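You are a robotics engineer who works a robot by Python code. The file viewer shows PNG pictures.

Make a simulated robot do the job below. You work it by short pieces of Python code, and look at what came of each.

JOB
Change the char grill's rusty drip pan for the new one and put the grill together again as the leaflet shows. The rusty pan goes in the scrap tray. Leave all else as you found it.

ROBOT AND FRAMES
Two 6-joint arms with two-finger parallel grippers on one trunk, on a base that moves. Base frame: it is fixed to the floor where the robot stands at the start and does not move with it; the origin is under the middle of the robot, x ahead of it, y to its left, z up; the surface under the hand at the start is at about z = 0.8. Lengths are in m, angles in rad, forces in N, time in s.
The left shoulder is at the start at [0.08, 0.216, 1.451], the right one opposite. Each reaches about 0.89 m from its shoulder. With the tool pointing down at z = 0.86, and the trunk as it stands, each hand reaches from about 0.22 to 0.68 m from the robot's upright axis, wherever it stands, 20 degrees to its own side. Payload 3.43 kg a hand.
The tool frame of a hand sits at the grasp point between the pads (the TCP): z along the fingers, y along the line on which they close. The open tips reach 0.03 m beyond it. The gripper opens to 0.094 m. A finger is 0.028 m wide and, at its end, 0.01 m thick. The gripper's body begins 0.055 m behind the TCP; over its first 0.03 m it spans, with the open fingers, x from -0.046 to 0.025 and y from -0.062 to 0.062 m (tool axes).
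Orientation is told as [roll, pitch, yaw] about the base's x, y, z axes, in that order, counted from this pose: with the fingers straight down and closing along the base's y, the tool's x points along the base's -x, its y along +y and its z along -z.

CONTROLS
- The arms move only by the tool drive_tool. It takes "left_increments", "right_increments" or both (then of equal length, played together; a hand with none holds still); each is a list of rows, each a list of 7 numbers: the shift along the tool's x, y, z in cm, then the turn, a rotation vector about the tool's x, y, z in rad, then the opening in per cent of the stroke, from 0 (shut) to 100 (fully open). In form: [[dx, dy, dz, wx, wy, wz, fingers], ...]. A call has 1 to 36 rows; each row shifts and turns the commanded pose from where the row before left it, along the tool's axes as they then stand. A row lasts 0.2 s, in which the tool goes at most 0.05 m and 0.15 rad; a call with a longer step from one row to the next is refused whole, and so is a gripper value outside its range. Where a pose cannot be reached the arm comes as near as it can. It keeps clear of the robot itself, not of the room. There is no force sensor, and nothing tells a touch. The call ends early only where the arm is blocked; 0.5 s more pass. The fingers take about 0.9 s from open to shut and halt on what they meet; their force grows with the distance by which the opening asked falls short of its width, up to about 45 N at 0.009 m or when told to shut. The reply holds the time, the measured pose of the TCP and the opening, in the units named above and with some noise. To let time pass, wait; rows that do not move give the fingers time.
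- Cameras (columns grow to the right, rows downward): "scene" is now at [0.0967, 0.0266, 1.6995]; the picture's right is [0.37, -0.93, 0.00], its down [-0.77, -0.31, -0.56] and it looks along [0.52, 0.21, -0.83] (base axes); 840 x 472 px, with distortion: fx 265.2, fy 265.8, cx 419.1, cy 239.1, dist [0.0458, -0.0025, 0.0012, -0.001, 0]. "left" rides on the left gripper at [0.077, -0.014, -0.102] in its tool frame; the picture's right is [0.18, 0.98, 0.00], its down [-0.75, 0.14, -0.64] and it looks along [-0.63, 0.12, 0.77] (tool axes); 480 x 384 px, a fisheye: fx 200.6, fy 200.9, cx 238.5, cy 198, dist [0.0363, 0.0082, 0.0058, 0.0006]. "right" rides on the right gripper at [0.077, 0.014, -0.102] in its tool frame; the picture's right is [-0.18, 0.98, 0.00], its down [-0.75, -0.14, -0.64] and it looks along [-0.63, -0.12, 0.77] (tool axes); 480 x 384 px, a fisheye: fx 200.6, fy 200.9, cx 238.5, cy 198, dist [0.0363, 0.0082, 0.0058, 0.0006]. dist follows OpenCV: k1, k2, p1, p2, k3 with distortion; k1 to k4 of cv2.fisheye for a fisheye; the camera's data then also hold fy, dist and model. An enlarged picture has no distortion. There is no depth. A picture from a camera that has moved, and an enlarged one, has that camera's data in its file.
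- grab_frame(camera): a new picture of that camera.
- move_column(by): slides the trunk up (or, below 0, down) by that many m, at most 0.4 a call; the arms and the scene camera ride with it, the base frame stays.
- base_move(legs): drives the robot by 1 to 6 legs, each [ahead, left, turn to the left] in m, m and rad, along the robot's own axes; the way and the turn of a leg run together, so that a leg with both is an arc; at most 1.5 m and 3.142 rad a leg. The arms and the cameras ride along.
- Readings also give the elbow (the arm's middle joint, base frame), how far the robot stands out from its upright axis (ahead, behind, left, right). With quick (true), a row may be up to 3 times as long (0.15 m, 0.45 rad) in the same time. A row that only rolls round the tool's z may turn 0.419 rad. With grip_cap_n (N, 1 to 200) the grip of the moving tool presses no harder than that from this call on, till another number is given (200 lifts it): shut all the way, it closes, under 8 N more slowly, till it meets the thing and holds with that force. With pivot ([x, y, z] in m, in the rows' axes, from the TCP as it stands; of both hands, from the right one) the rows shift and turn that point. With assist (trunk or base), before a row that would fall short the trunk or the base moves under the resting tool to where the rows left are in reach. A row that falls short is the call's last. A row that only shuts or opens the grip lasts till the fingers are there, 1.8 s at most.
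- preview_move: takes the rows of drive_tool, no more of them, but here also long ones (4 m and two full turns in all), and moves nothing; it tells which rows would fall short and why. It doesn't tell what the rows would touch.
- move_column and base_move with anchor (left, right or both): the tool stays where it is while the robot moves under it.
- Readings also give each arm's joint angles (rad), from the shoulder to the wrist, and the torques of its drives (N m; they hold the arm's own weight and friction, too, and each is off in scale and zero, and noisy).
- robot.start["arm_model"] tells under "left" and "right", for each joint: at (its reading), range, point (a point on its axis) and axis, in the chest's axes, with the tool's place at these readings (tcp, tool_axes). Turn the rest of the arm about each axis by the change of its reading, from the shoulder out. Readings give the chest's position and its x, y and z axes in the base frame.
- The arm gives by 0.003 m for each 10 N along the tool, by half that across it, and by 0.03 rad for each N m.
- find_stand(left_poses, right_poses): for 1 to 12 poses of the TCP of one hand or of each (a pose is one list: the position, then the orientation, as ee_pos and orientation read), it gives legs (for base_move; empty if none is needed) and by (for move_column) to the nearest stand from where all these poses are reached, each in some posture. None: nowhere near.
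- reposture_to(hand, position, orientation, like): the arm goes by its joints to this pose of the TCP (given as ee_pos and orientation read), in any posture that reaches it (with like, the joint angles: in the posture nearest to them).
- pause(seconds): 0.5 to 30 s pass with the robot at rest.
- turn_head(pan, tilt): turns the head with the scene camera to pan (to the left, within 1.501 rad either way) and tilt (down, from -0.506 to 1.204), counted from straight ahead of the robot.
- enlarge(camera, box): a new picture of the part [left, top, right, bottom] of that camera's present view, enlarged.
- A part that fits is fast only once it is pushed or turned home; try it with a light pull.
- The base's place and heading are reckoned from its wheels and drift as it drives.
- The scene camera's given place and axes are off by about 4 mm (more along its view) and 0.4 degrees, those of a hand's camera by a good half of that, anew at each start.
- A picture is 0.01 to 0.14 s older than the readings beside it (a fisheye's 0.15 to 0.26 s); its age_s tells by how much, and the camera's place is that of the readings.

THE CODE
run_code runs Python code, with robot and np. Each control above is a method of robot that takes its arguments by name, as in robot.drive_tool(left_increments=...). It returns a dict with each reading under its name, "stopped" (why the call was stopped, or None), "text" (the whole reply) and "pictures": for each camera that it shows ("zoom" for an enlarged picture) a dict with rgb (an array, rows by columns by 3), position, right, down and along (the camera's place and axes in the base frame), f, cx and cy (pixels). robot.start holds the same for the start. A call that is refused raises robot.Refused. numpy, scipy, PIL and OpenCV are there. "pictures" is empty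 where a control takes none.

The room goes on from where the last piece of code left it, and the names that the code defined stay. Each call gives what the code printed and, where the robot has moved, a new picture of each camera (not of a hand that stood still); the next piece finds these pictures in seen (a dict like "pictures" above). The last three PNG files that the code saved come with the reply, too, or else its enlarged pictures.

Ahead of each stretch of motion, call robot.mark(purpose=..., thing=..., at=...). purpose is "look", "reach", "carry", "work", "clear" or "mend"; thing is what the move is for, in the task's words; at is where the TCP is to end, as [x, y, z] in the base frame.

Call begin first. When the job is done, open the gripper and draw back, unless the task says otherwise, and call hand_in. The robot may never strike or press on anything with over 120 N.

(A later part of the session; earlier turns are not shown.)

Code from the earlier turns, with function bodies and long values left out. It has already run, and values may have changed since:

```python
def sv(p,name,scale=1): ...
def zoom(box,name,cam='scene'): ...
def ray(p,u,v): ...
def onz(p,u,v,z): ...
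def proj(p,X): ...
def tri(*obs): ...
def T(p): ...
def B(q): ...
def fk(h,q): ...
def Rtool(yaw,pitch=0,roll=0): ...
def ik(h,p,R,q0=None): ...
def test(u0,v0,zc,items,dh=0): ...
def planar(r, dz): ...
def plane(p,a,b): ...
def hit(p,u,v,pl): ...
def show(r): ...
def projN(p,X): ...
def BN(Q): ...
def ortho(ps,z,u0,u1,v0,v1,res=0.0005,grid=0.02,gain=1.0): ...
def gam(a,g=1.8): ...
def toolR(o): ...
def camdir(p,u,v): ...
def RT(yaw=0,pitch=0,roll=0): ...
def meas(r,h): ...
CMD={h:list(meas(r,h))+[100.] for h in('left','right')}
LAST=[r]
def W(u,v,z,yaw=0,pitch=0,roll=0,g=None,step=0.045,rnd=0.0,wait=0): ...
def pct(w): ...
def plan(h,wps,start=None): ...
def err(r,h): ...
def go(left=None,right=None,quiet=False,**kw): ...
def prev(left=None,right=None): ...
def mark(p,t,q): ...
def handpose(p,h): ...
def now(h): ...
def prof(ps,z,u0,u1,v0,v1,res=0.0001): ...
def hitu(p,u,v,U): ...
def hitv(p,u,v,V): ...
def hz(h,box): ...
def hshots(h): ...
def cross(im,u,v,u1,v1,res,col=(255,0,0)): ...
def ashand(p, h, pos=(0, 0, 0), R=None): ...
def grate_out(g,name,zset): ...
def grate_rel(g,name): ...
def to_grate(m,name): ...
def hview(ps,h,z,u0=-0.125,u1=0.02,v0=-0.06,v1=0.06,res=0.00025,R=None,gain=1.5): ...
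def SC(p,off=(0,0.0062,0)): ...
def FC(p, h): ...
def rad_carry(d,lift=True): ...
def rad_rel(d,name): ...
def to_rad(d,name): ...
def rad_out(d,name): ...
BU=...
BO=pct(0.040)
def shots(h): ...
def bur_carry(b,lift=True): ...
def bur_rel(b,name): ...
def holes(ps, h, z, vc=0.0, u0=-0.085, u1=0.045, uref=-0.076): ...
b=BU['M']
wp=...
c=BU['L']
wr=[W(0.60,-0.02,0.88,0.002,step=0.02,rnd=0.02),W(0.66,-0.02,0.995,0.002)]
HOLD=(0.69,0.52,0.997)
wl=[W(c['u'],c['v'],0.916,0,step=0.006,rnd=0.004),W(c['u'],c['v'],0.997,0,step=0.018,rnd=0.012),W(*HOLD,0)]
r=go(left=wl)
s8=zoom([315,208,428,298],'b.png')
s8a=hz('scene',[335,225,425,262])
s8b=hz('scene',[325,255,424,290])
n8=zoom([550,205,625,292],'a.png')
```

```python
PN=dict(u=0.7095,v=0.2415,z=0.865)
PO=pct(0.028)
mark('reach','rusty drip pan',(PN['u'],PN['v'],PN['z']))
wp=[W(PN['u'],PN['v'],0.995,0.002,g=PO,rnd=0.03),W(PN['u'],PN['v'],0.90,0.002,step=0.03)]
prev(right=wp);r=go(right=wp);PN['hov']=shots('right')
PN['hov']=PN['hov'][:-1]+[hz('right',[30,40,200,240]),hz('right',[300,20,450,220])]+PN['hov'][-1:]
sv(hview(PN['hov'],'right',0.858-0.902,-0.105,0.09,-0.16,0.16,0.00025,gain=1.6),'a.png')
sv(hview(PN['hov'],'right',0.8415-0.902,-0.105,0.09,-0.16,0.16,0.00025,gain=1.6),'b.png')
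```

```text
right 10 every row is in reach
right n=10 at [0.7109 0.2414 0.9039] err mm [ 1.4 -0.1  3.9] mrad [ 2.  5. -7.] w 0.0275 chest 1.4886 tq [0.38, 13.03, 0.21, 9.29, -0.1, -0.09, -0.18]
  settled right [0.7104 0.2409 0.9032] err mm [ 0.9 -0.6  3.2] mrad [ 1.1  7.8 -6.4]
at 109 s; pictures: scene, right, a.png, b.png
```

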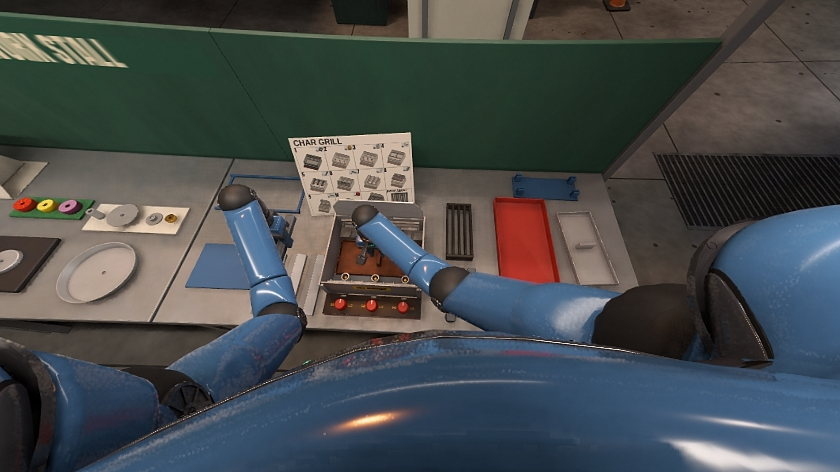

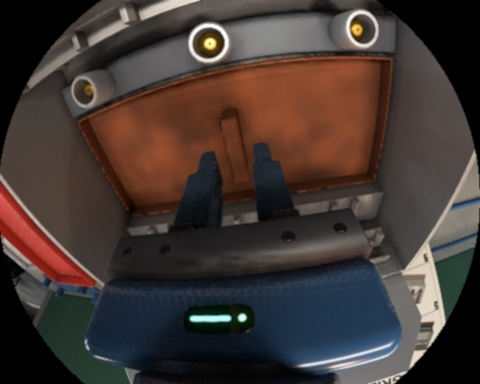

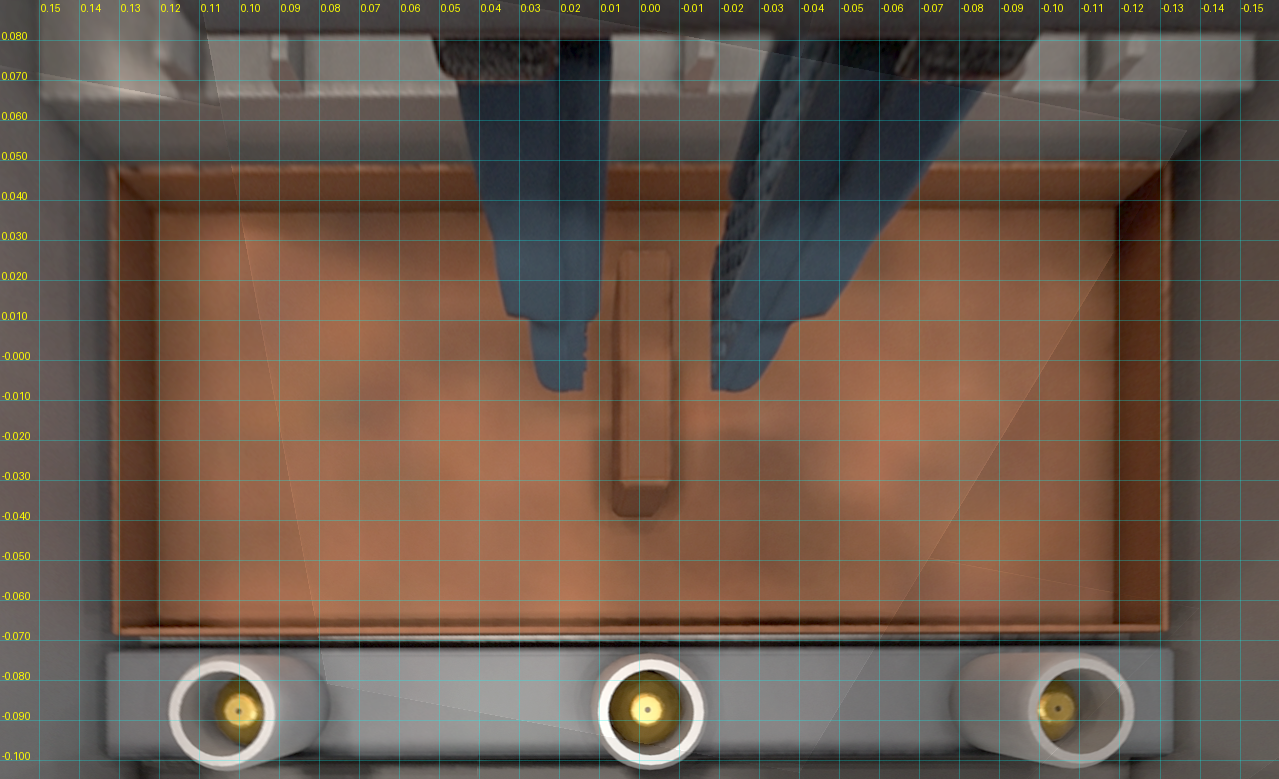

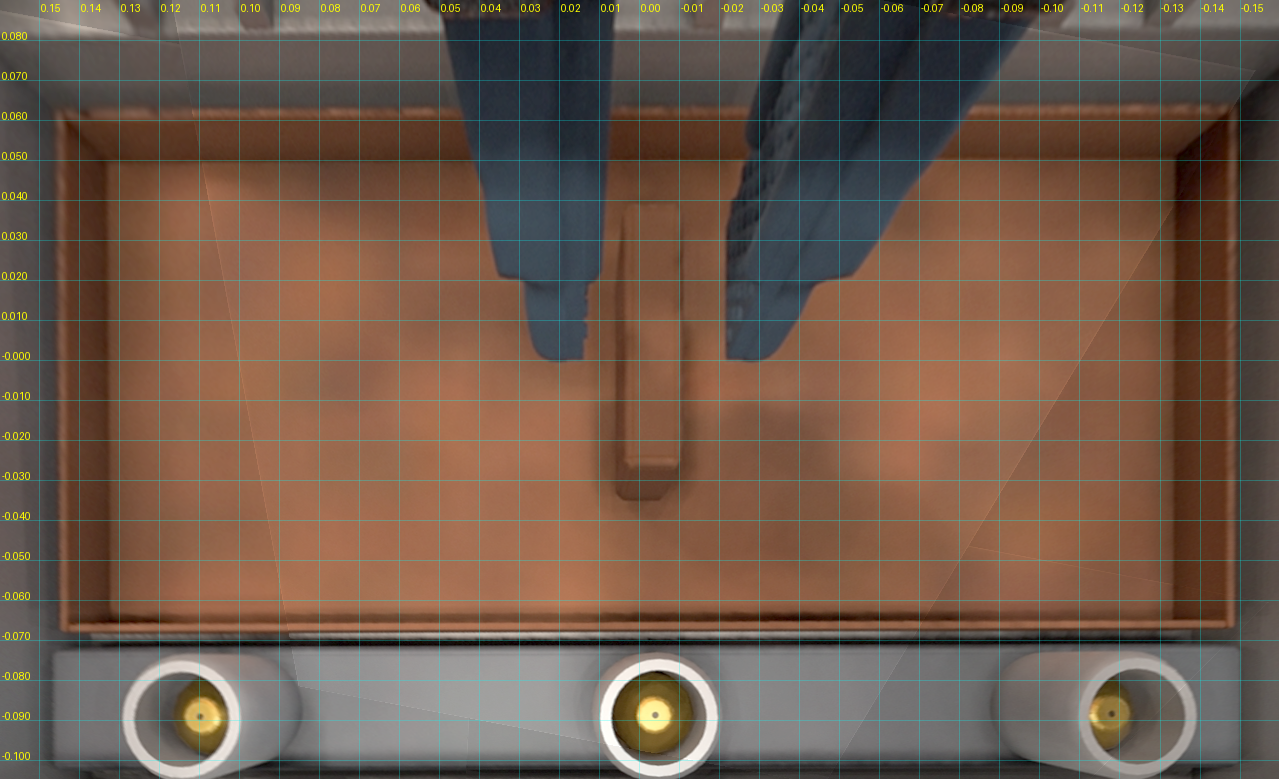

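```python
PN.update(u=0.7073,v=0.2401,z=0.864,yaw=0.005)
def pshots():
    s=shots('right');return s[:-1]+[hz('right',[10,40,200,240]),hz('right',[300,0,470,220])]+s[-1:]
r=go(right=[W(PN['u'],PN['v'],PN['z'],PN['yaw'],step=0.014)]);PN['down']=pshots()
r=go(right=[W(PN['u'],PN['v'],PN['z'],PN['yaw'],g=0)]);PN['grip']=pshots()
assert 0.009<r['right_width']<0.016
mark('carry','rusty drip pan',(0.82,-0.305,0.841))
r=go(right=[W(PN['u'],PN['v'],0.90,PN['yaw'],step=0.009,rnd=0.005),W(PN['u'],PN['v'],0.997,PN['yaw'],step=0.02)]);PN['lift']=pshots()
sv(np.vstack([hview(PN[k],'right',-0.0245,-0.105,0.07,-0.16,0.16,0.0003,gain=1.6) for k in('grip','lift')]),'a.png')
ortho([SC(hz('scene',[485,190,575,300]))],0.83,0.60,1.03,-0.44,-0.17,0.0005,gain=1.2).save('b.png')
```

```text
right n=4 at [0.7089 0.2395 0.8675] err mm [ 1.6 -0.6  3.5] mrad [  2.   5. -10.] w 0.0275 chest 1.4886 tq [0.72, 13.41, 0.46, 8.93, -0.19, -0.18, -0.1]
  settled right [0.7082 0.2397 0.8659] err mm [ 0.9 -0.4  1.9] mrad [ 1.5  5.4 -7.7]
right n=1 at [0.7089 0.2398 0.8662] err mm [ 1.6 -0.3  2.2] mrad [  0.   7. -11.] w 0.0138 chest 1.4878 tq [0.52, 13.45, -0.07, 8.52, -0.05, -0.18, -0.11]
  settled right [0.7086 0.2401 0.8654] err mm [ 1.3 -0.   1.4] mrad [ 1.1  5.7 -7.5]
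right n=10 at [0.709  0.2387 1.0002] err mm [ 1.7 -1.4  3.2] mrad [  0.   7. -11.] w 0.0138 chest 1.4878 tq [0.56, 14.87, 0.29, 11.1, -0.06, -0.03, -0.17]
  settled right [0.708  0.2396 0.9988] err mm [ 0.7 -0.5  1.8] mrad [ 0.4  5.  -8.4]
at 114 s; pictures: scene, right, a.png, b.png
```

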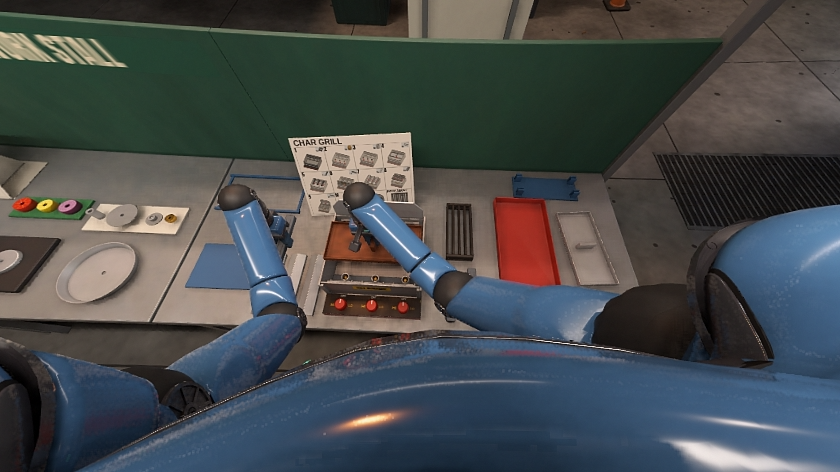

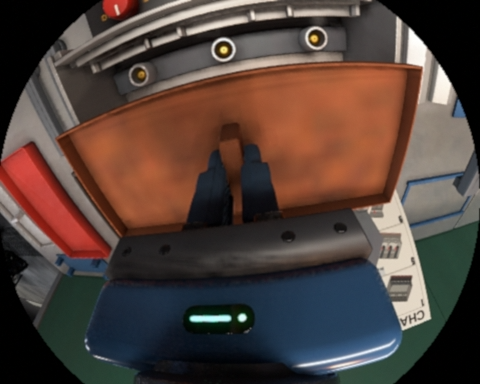

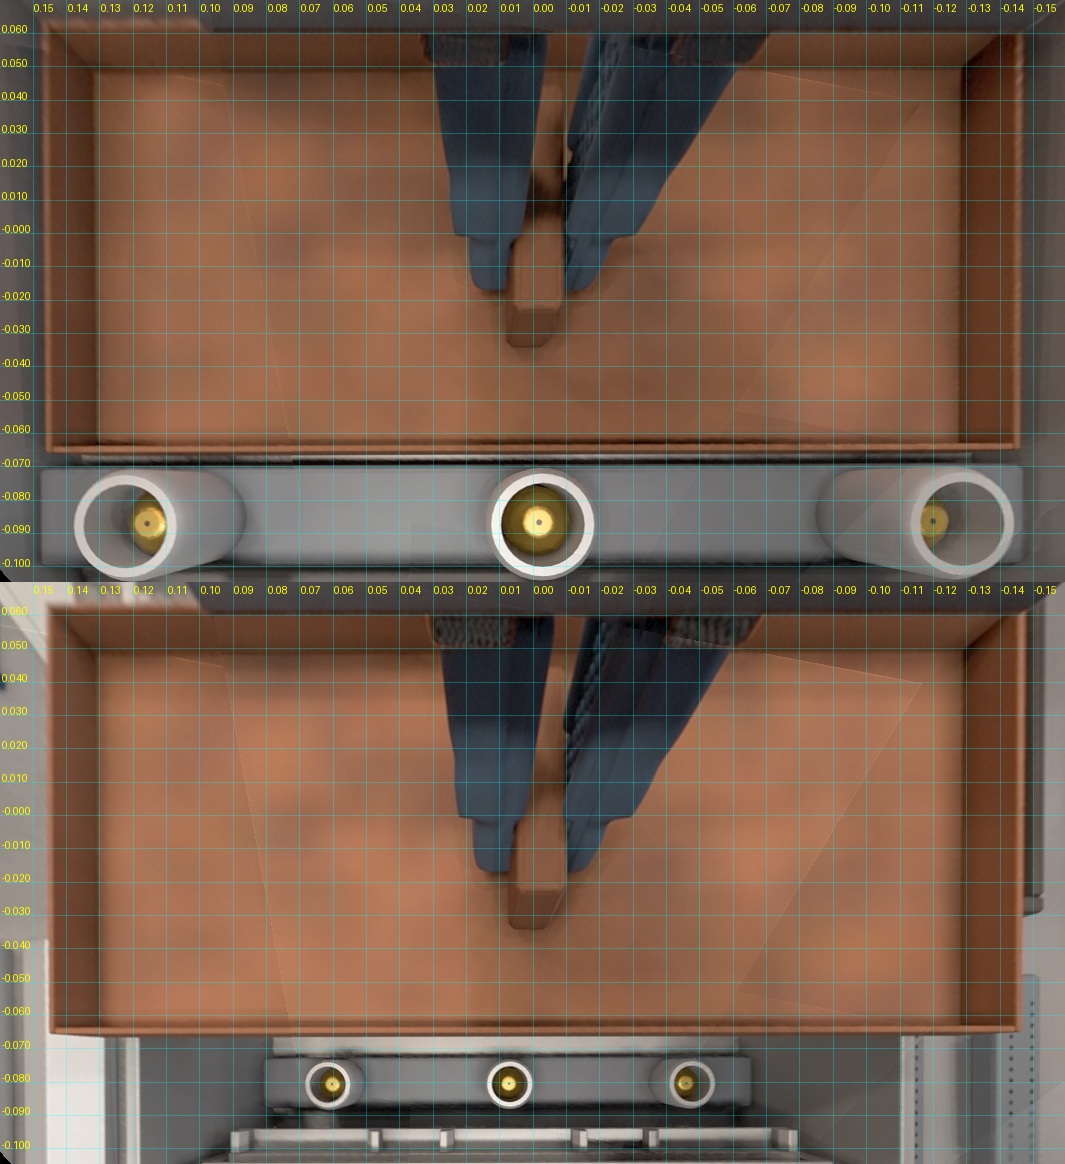

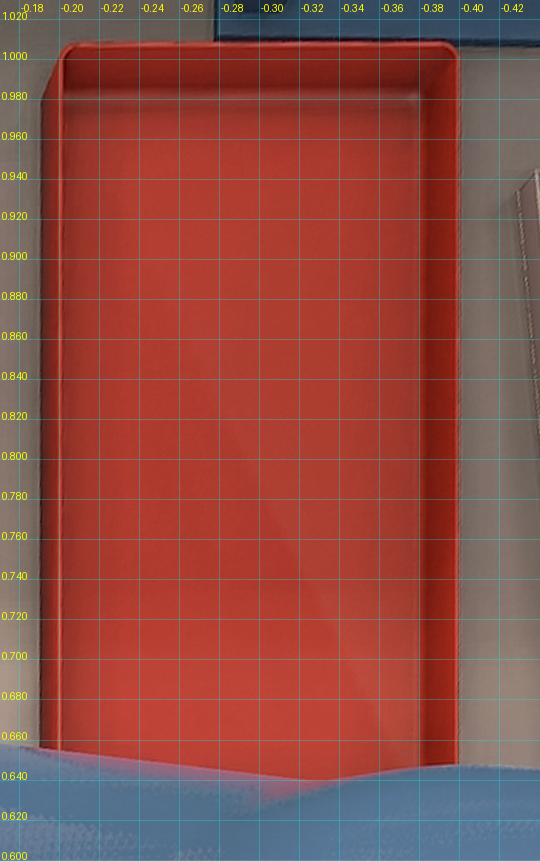

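```python
Y9=np.pi/2+0.005
SP=(0.82,-0.300,0.8425)
wp=[W(0.71,-0.03,0.997,0.7,rnd=0.06),W(SP[0],SP[1],0.94,Y9,rnd=0.025),W(SP[0],SP[1],0.86,Y9,step=0.025,rnd=0.005),W(*SP,Y9,step=0.008)]
prev(right=wp);r=go(right=wp);PN['held']=pshots()
mark('clear','rusty drip pan',(SP[0],SP[1],0.90))
r=go(right=[W(*SP,Y9,g=PO)]);PN['rel']=pshots()
sv(np.vstack([hview(PN[k],'right',-0.026,-0.105,0.07,-0.2,0.2,0.0004,gain=1.6) for k in('held','rel')]),'a.png')
# new pan from the head camera
n9=SC(n8)
ortho([n9],0.8155,0.62,0.98,-0.65,-0.42,0.0004,grid=0.01,gain=1.2).save('b.png')
for n,(u,v) in dict(BL=(258,42),BR=(436,37),FR=(586,425),FL=(383,432)).items(): print(n,T(onz(n9,u,v,0.8155)))
for n,(u,v) in dict(BL=(381,203),BR=(466,201),FR=(471,215),FL=(387,219)).items(): print('h',n,T(onz(n9,u,v,0.832)))
```

```text
right 19 every row is in reach
right n=19 at [ 0.8177 -0.3027  0.847 ] err mm [-2.3 -2.7  4.5] mrad [-6.  -1.  -6.8] w 0.0138 chest 1.4871 tq [0.05, 11.55, 0.38, 8.56, -0.18, -0.21, -0.02]
  settled right [ 0.8179 -0.3025  0.8454] err mm [-2.1 -2.5  2.9] mrad [-6.8  0.7 -6.5]
right n=1 at [ 0.8178 -0.3017  0.844 ] err mm [-2.2 -1.7  1.5] mrad [ 3.   0.  -9.8] w 0.0275 chest 1.4866 tq [0.03, 13.02, 0.5, 8.3, -0.06, -0.06, -0.14]
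  settled right [ 0.8163 -0.3039  0.8426] err mm [-3.7 -3.9  0.1] mrad [ 1.4  1.7 -5.8]
BL [ 0.9544 -0.4457  0.8155]
BR [ 0.9659 -0.5776  0.8155]
FR [ 0.6703 -0.6051  0.8155]
FL [ 0.6584 -0.4732  0.8155]
h BL [ 0.8164 -0.497   0.832 ]
h BR [ 0.8211 -0.5553  0.832 ]
h FR [ 0.8105 -0.5561  0.832 ]
h FL [ 0.8044 -0.4984  0.832 ]
at 119 s; pictures: scene, right, a.png, b.png
```

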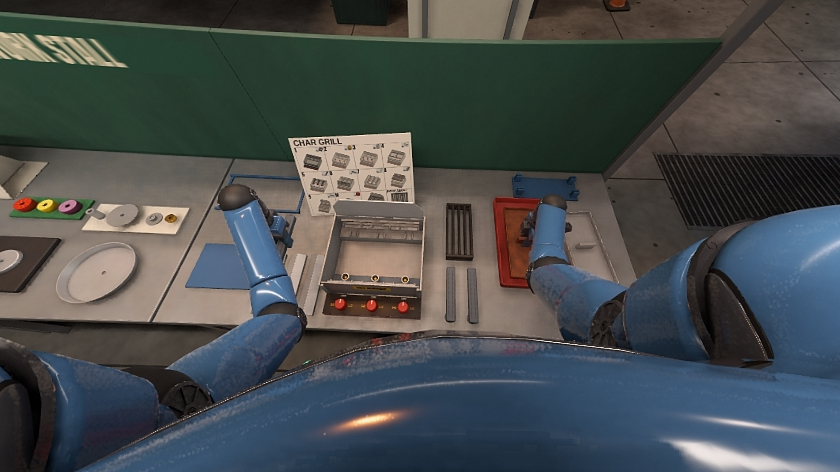

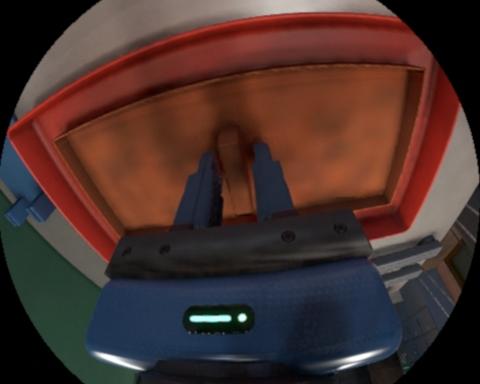

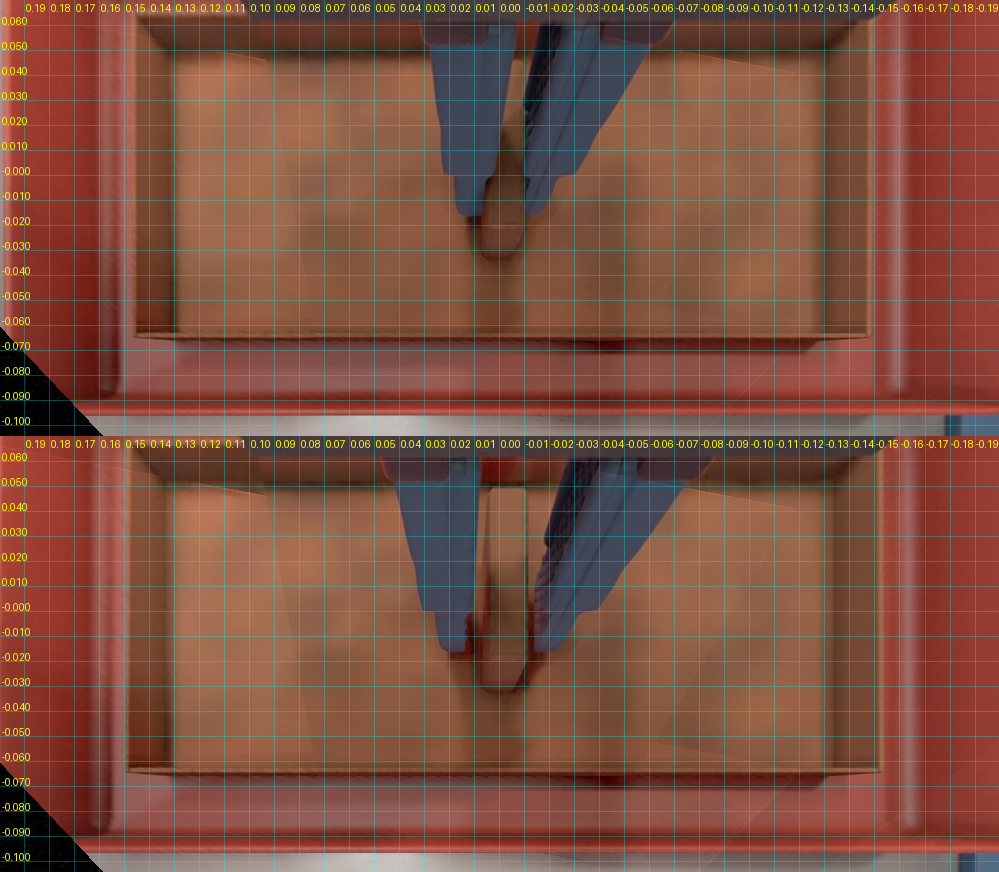

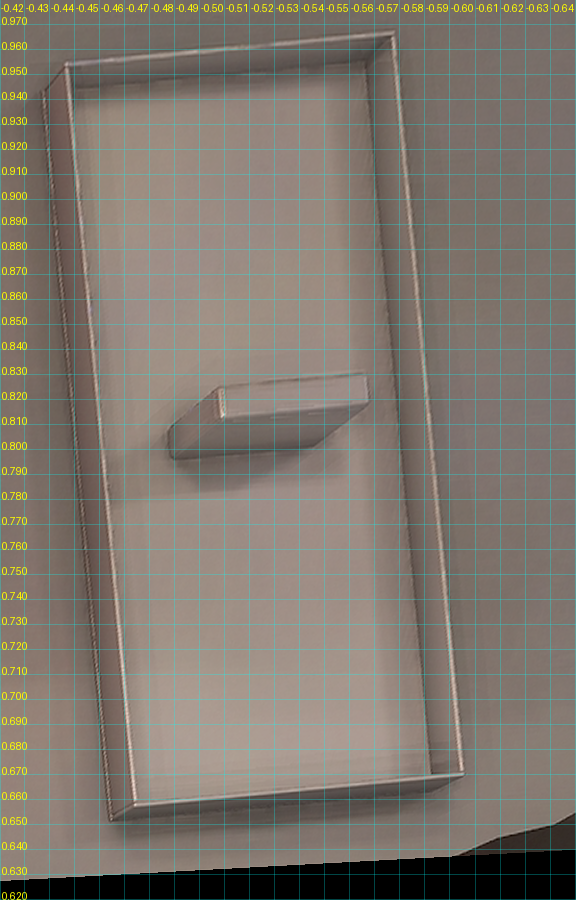

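```python
NP=dict(u=0.8135,v=-0.523,z=0.8415,yaw=np.pi/2+0.0927+0.005)
mark('reach','new drip pan',(NP['u'],NP['v'],NP['z']))
wp=[W(SP[0],SP[1],0.90,Y9,step=0.025,rnd=0.025),W(NP['u'],NP['v'],0.995,NP['yaw'])]
prev(right=wp);r=go(right=wp)
def column(by):
    z0=LAST[0]['chest position'][2]
    r=robot.move_column(by=by);LAST[0]=r;show(r)
    for h in CMD: CMD[h][0]=CMD[h][0]+[0,0,by]
    for h in CMD: now(h)
    return r
r=column(-0.112)
NP['hov']=pshots()
sv(hview(NP['hov'],'right',-0.0685,-0.105,0.09,-0.16,0.16,0.00025,gain=1.2),'a.png')
sv(hview(NP['hov'],'right',-0.052,-0.06,0.06,-0.06,0.06,0.0002,gain=1.2),'b.png')
```

```text
right 9 every row is in reach
right n=9 at [ 0.8096 -0.5241  0.9957] err mm [-3.9 -1.1  0.7] mrad [ 4.6  4.5 -3.5] w 0.0275 chest 1.4866 tq [0.07, 16.77, -0.12, 8.96, -0.26, -0.03, -0.04]
stopped None
left T [0.6902 0.5213 0.8843] rpy [-0.003  0.002  0.001] w 0.0295 q [ 0.318  0.335  0.     1.492  0.    -1.829 -0.518]
right T [ 0.8107 -0.5249  0.8854] rpy [ 0.003 -0.004  1.663] w 0.0275 q [ 0.925  0.747  0.     0.801  0.002 -1.552 -2.384]
base [0.2192, 0.1289, 0.498] chest [0.2183, 0.129, 1.3767] t 123.6
  settled left [0.6893 0.5207 0.8848] err mm [-0.7  0.7 -0.2] mrad [-2.1  1.3  2.1]
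  settled right [ 0.8109 -0.5243  0.885 ] err mm [-2.6 -1.3  2. ] mrad [ 2.9  4.1 -4.6]
  settled right [ 0.8109 -0.5243  0.885 ] err mm [-2.6 -1.3  2. ] mrad [ 2.9  4.1 -4.6]
at 124 s; pictures: scene, right, left, a.png, b.png
```

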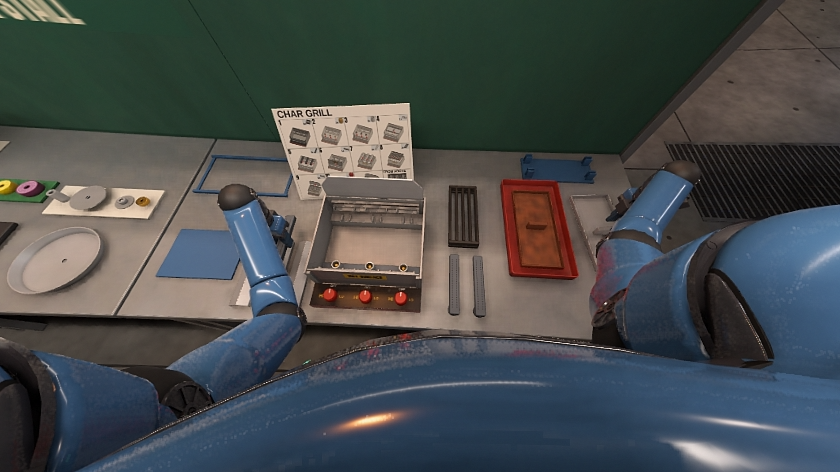

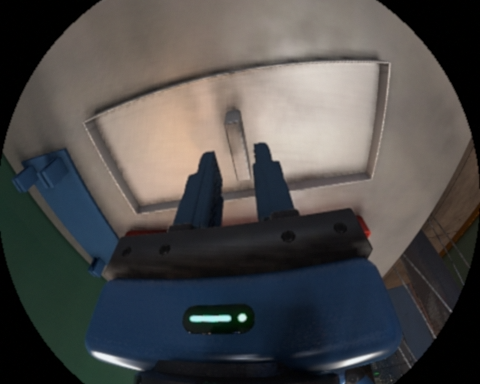

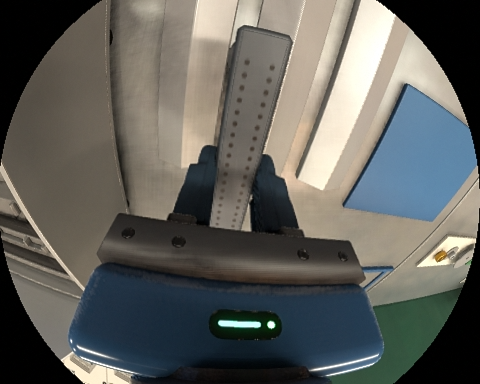

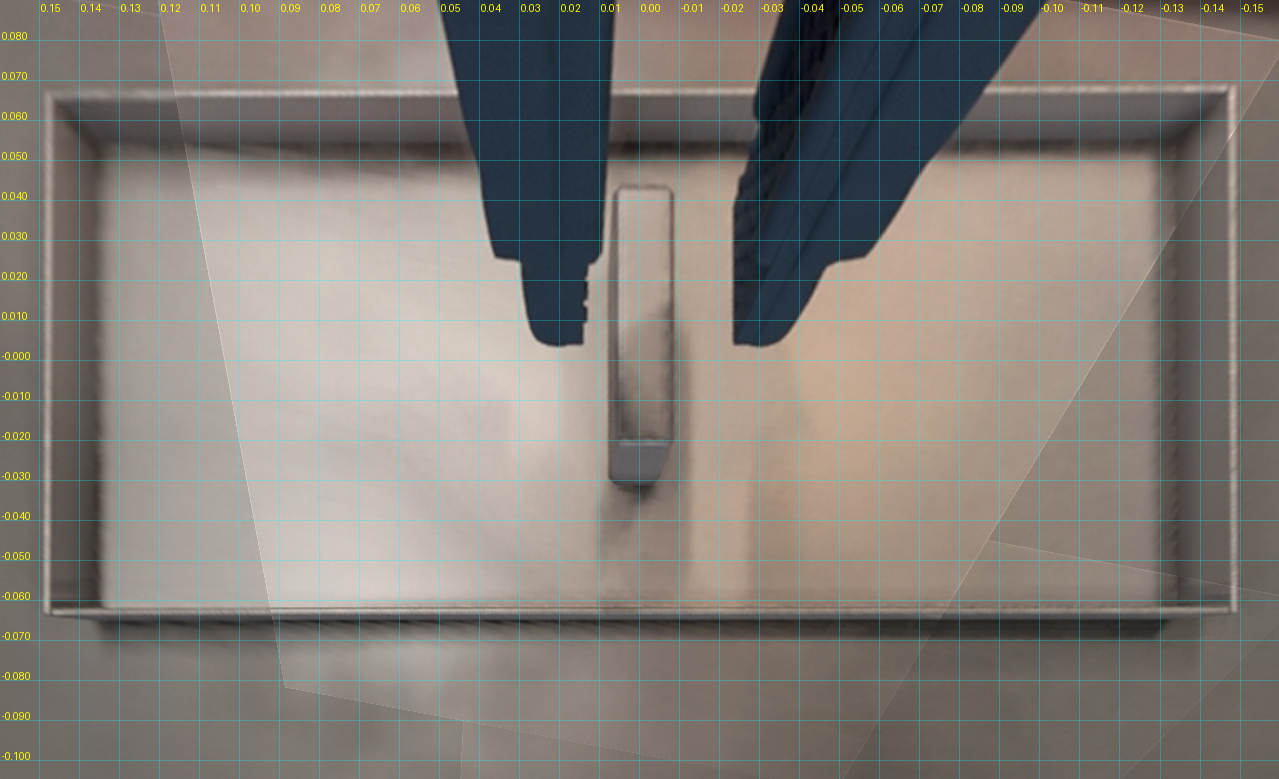

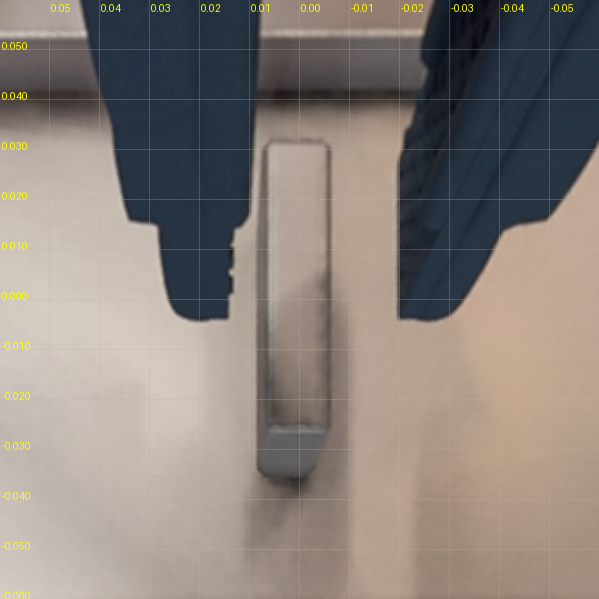

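```python
NP.update(u=0.8133,v=-0.521,z=0.8405)
wp=[W(NP['u'],NP['v'],NP['z'],NP['yaw'],step=0.015)]
prev(right=wp);r=go(right=wp);NP['down']=pshots()
r=go(right=[W(NP['u'],NP['v'],NP['z'],NP['yaw'],g=0)]);NP['grip']=pshots()
assert 0.009<r['right_width']<0.016
mark('carry','new drip pan',(PN['u'],PN['v'],PN['z']))
r=column(0.112)
NP['lift']=pshots()
sv(np.vstack([hview(k,'right',-0.026,-0.08,0.07,-0.16,0.16,0.00025,gain=1.3) for k in(PN['lift'],NP['lift'])]),'a.png')
e=zoom([315,208,428,298],'b.png')
```

```text
right 4 every row is in reach
right n=4 at [ 0.8102 -0.5222  0.8427] err mm [-3.1 -1.2  2.2] mrad [ 3.7  3.4 -5.5] w 0.0275 chest 1.3766 tq [0.61, 16.35, 0.56, 8.6, -0.21, -0.23, -0.13]
  settled right [ 0.8111 -0.5226  0.8422] err mm [-2.2 -1.6  1.7] mrad [ 3.8  1.2 -5.1]
right n=1 at [ 0.8106 -0.522   0.8423] err mm [-2.7 -1.   1.8] mrad [ 3.6  4.4 -5.5] w 0.0137 chest 1.3766 tq [-0.05, 16.7, 0.0, 9.14, -0.14, -0.07, -0.12]
  settled right [ 0.8113 -0.5224  0.8419] err mm [-2.  -1.4  1.4] mrad [ 3.6  1.4 -5.1]
stopped None
left T [0.6894 0.5207 0.9964] rpy [-0.002  0.002  0.001] w 0.0295 q [ 0.318  0.333  0.     1.496  0.    -1.829 -0.518]
right T [ 0.8117 -0.5229  0.9534] rpy [ 0.004 -0.004  1.663] w 0.0137 q [ 0.922  0.792  0.     0.574  0.    -1.37  -2.382]
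base [0.2191, 0.1289, 0.498] chest [0.2206, 0.1287, 1.4866] t 127.6
  settled left [0.6897 0.5206 0.9961] err mm [-0.3  0.6 -0.9] mrad [-1.9  2.2  0.8]
  settled right [ 0.8118 -0.5235  0.9524] err mm [-1.5 -2.5 -0.1] mrad [ 2.5  3.6 -4.7]
  settled right [ 0.8118 -0.5235  0.9524] err mm [-1.5 -2.5 -0.1] mrad [ 2.5  3.6 -4.7]
at 128 s; pictures: scene, right, left, a.png, b.png
```

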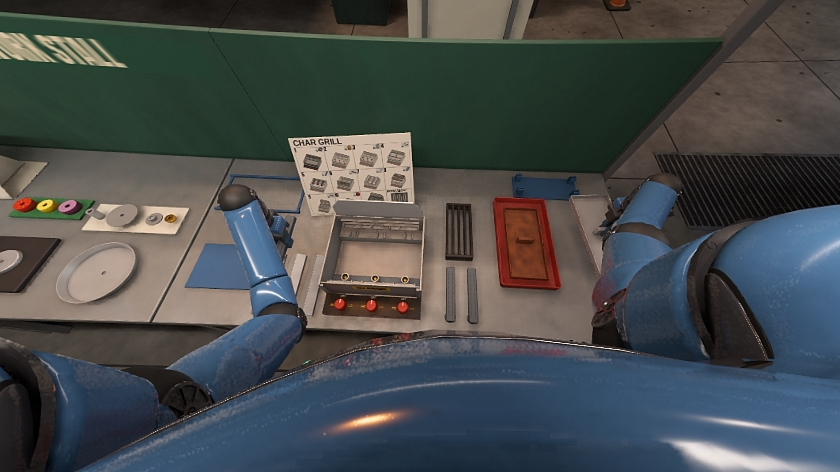

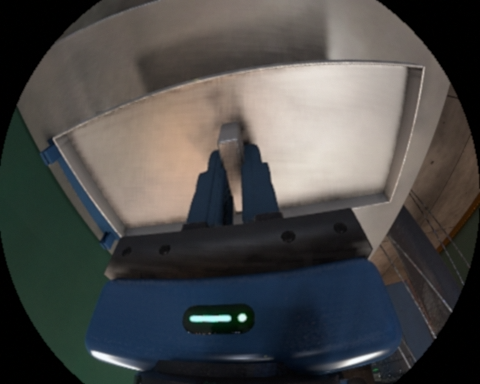

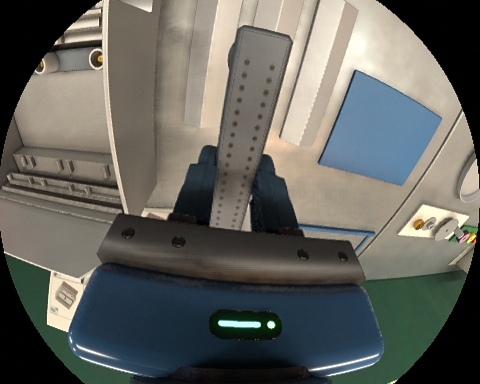

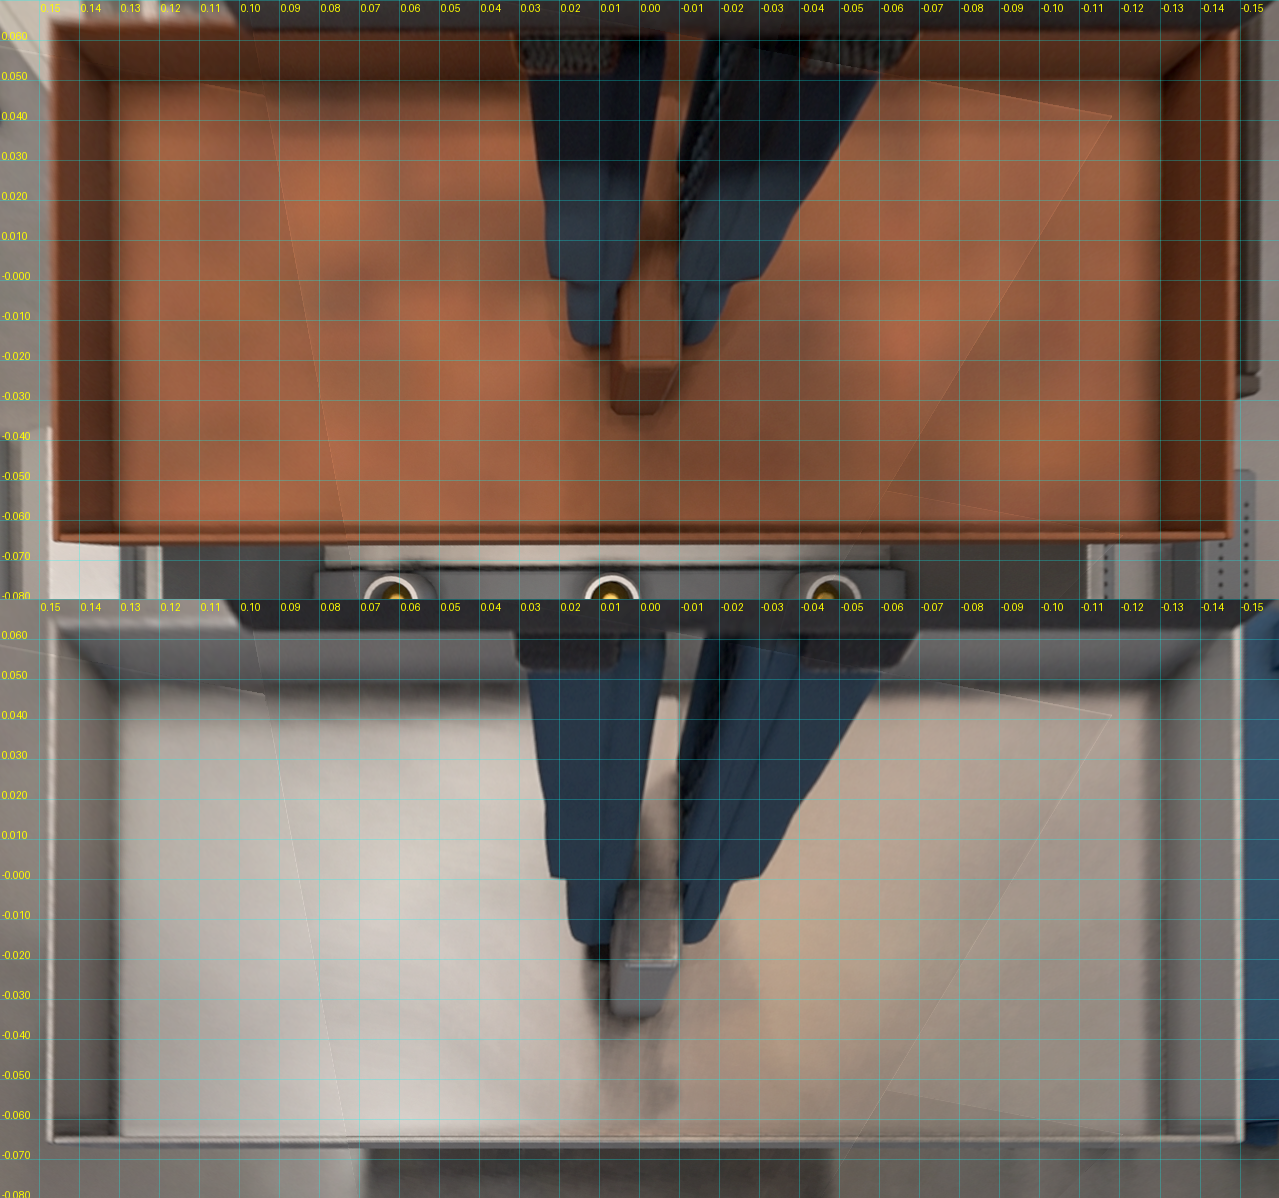

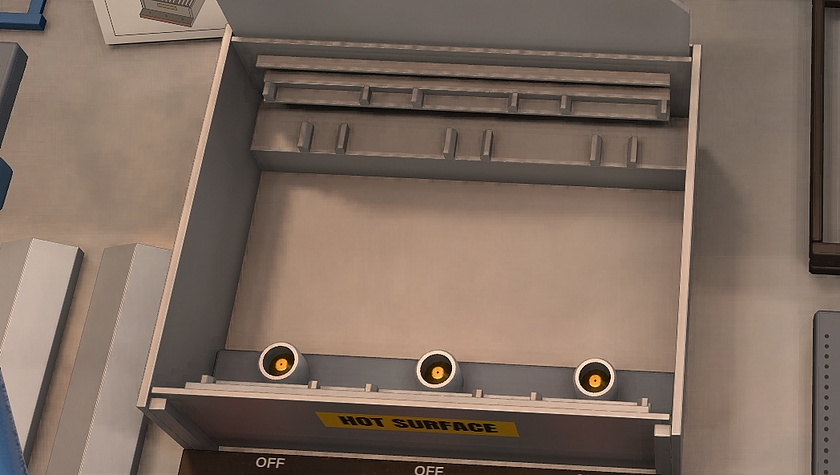

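```python
wp=[W(0.79,-0.33,0.997,1.35,rnd=0.06),W(0.708,-0.03,0.997,0.65,rnd=0.06),W(PN['u']+0.0005,PN['v'],0.997,PN['yaw'],rnd=0.01),W(PN['u']+0.0005,PN['v'],0.978,PN['yaw'],step=0.015)]
prev(right=wp);r=go(right=wp);NP['over']=pshots()
def wtop(ps,z): return hview(ps,'right',z,-0.145,-0.02,-0.175,0.175,0.00028,gain=1.3)
sv(np.vstack([wtop(PN['lift'],0.929-0.9988),wtop(NP['over'],0.929-0.9798)]),'a.png')
e=zoom([315,208,428,298],'b.png')
```

```text
right 20 every row is in reach
right n=20 at [0.7081 0.2403 0.9822] err mm [0.3 0.2 4.2] mrad [ 1.  6. -3.] w 0.0137 chest 1.4867 tq [0.89, 14.74, 0.32, 11.47, -0.15, -0.03, -0.22]
  settled right [0.7077 0.2398 0.9795] err mm [-0.1 -0.3  1.5] mrad [ 0.4  6.1 -2. ]
at 132 s; pictures: scene, right, a.png, b.png
```

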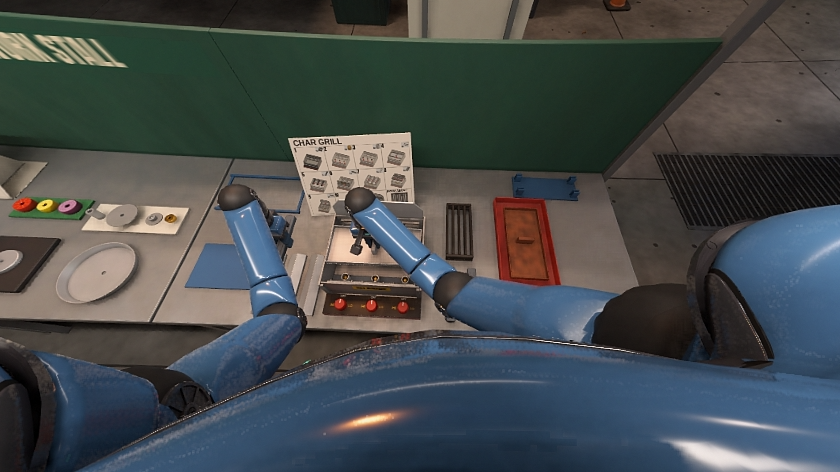

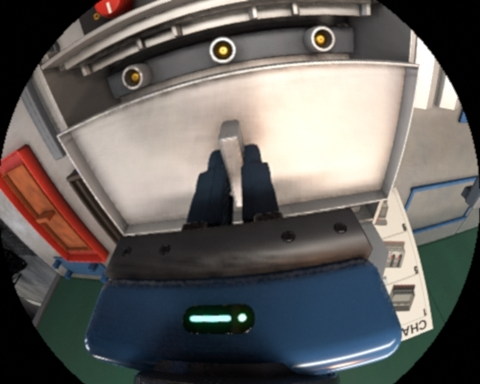

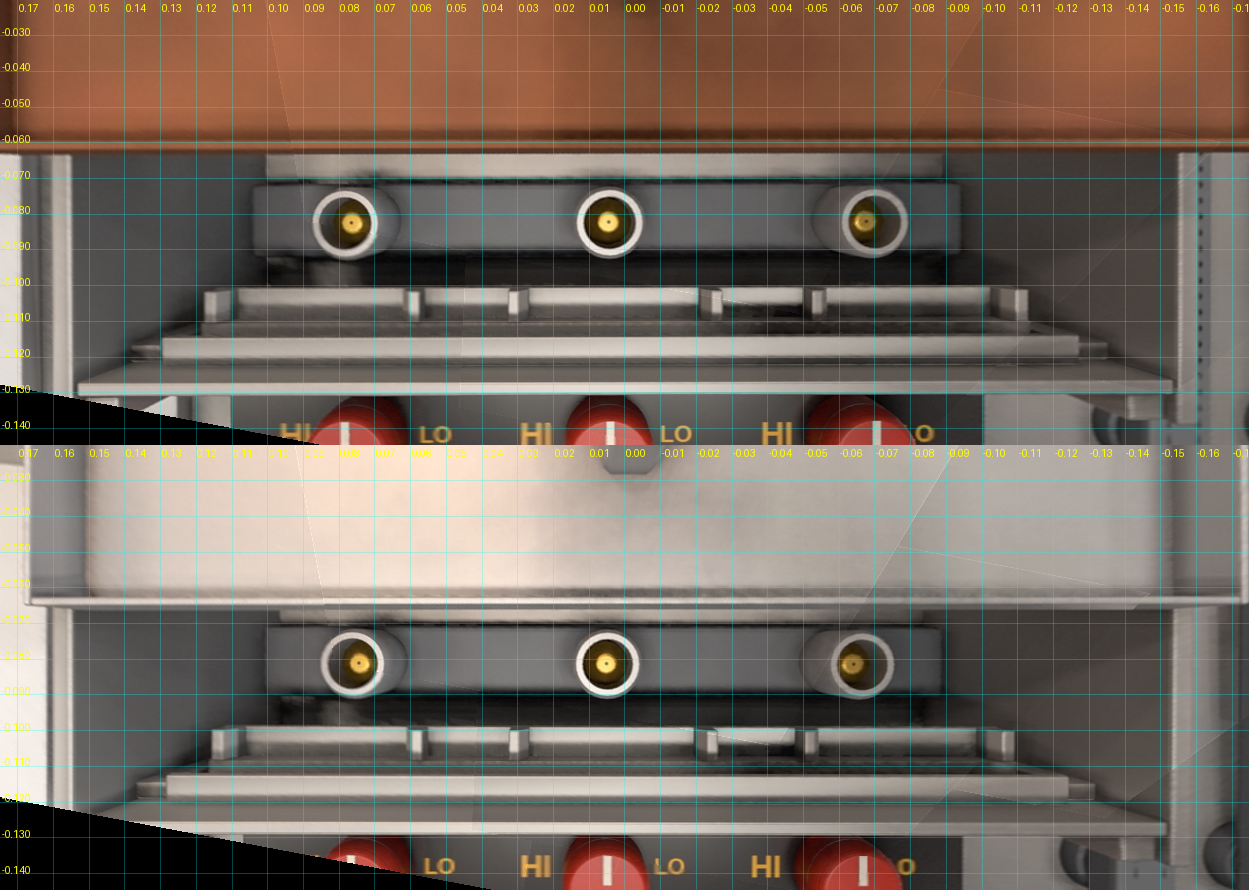

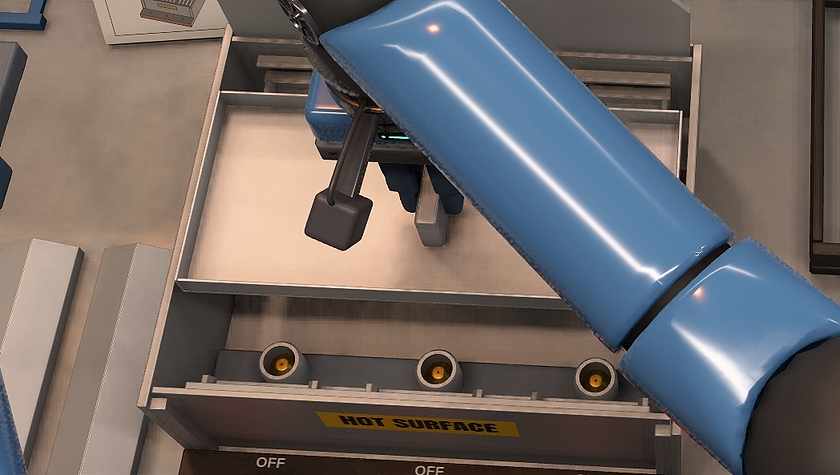

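```python
IN=dict(u=PN['u']+0.0013,v=PN['v']+0.001,yaw=0.001,z=0.8622)
wp=[W(IN['u'],IN['v'],0.965,IN['yaw'],step=0.01,rnd=0.003),W(IN['u'],IN['v'],0.91,IN['yaw'],step=0.016,rnd=0.005),W(IN['u'],IN['v'],IN['z'],IN['yaw'],step=0.008)]
r=go(right=wp);NP['in']=pshots()
sv(np.vstack([hview(k,'right',-0.026,-0.105,0.07,-0.16,0.16,0.00028,gain=1.3) for k in(PN['grip'],NP['in'])]),'a.png')
```

```text
right n=12 at [0.71   0.2416 0.8701] err mm [1.4 0.5 7.9] mrad [ -0.  -1. -10.] w 0.0137 chest 1.4879 tq [0.12, 11.42, -0.22, 5.75, -0.11, 0.73, -0.06]
  settled right [0.7091 0.2418 0.87  ] err mm [0.5 0.7 7.8] mrad [-0.9 -1.4 -8.1]
at 135 s; pictures: scene, right, a.png
```

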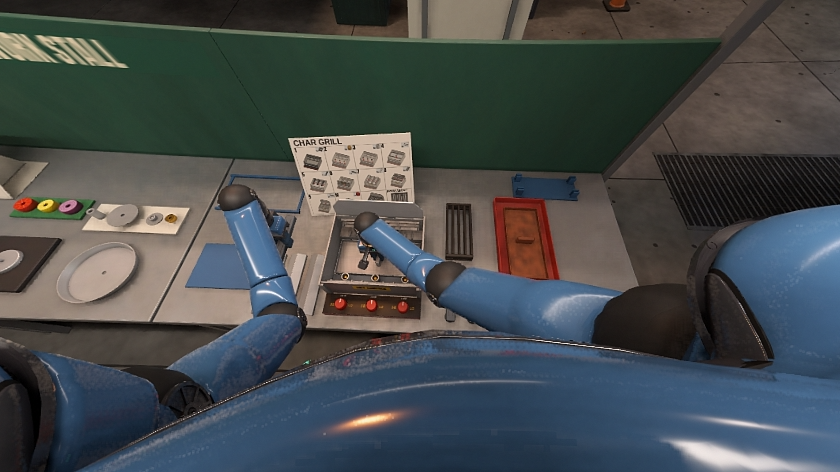

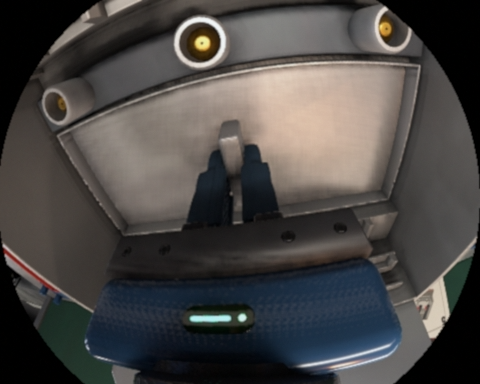

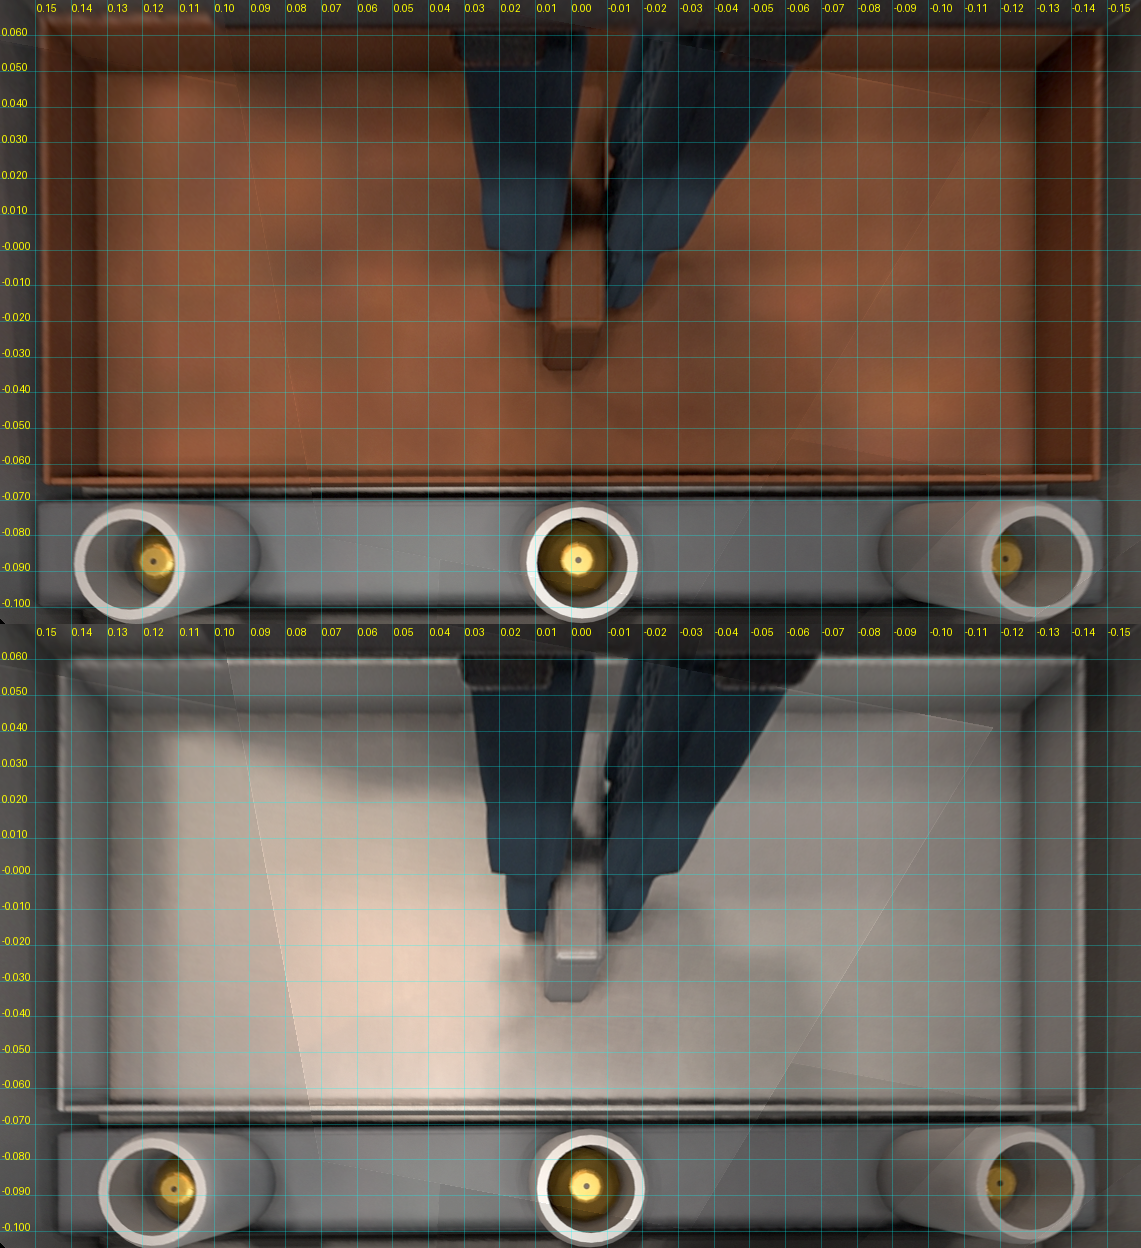

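```python
mark('clear','new drip pan',(IN['u'],IN['v'],0.99))
r=go(right=[W(IN['u'],IN['v'],0.866,IN['yaw'],g=PO,wait=2)]);NP['rel']=pshots()
sv(np.vstack([hview(k,'right',-0.026,-0.105,0.07,-0.16,0.16,0.00028,gain=1.3) for k in(PN['down'],NP['rel'])]),'a.png')
b=BU['M']
mark('reach','middle burner',b['set'])
wp=[W(IN['u'],IN['v'],0.995,0.002,step=0.03,rnd=0.025),W(0.66,0.0,0.995,0.002,g=BO,rnd=0.04),W(0.60,-0.02,0.91,0.002,rnd=0.02),W(0.60,-0.02,0.866,0.002,step=0.025)]
prev(right=wp);r=go(right=wp);b['hov2']=shots('right');x=holes(b['hov2'],'right',-0.044)
s9=zoom([315,208,428,298],'b.png')
s9a=hz('scene',[335,225,425,262]);s9b=hz('scene',[325,255,424,290])
ortho([SC(s9a),SC(s9b),SC(s9)],0.835,0.60,0.86,0.07,0.42,0.00033,grid=0.01,gain=1.2).save('c.png')
```

```text
right n=3 at [0.7089 0.2409 0.8672] err mm [ 0.3 -0.2  1.2] mrad [-2.  7. -9.] w 0.0273 chest 1.4859 tq [0.79, 14.0, 0.15, 8.16, -0.03, -0.2, -0.17]
  settled right [0.7073 0.2424 0.8672] err mm [-1.3  1.3  1.2] mrad [-0.9  8.  -9.6]
right 15 every row is in reach
right n=15 at [ 0.5994 -0.0189  0.8675] err mm [-0.6  1.1  1.5] mrad [-1.  4. -5.] w 0.0397 chest 1.486 tq [-0.15, 3.5, 0.13, 9.29, -0.08, -0.04, -0.07]
  settled right [ 0.5985 -0.0176  0.8681] err mm [-1.5  2.4  2.1] mrad [-2.2  3.2 -2.9]
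34 hole0 mm [-76.2  -0.9 -43.6] rpy mrad [ 0.9 -6.4  0.3] rms 0.06
at 139 s; pictures: scene, right, a.png, b.png, c.png
```

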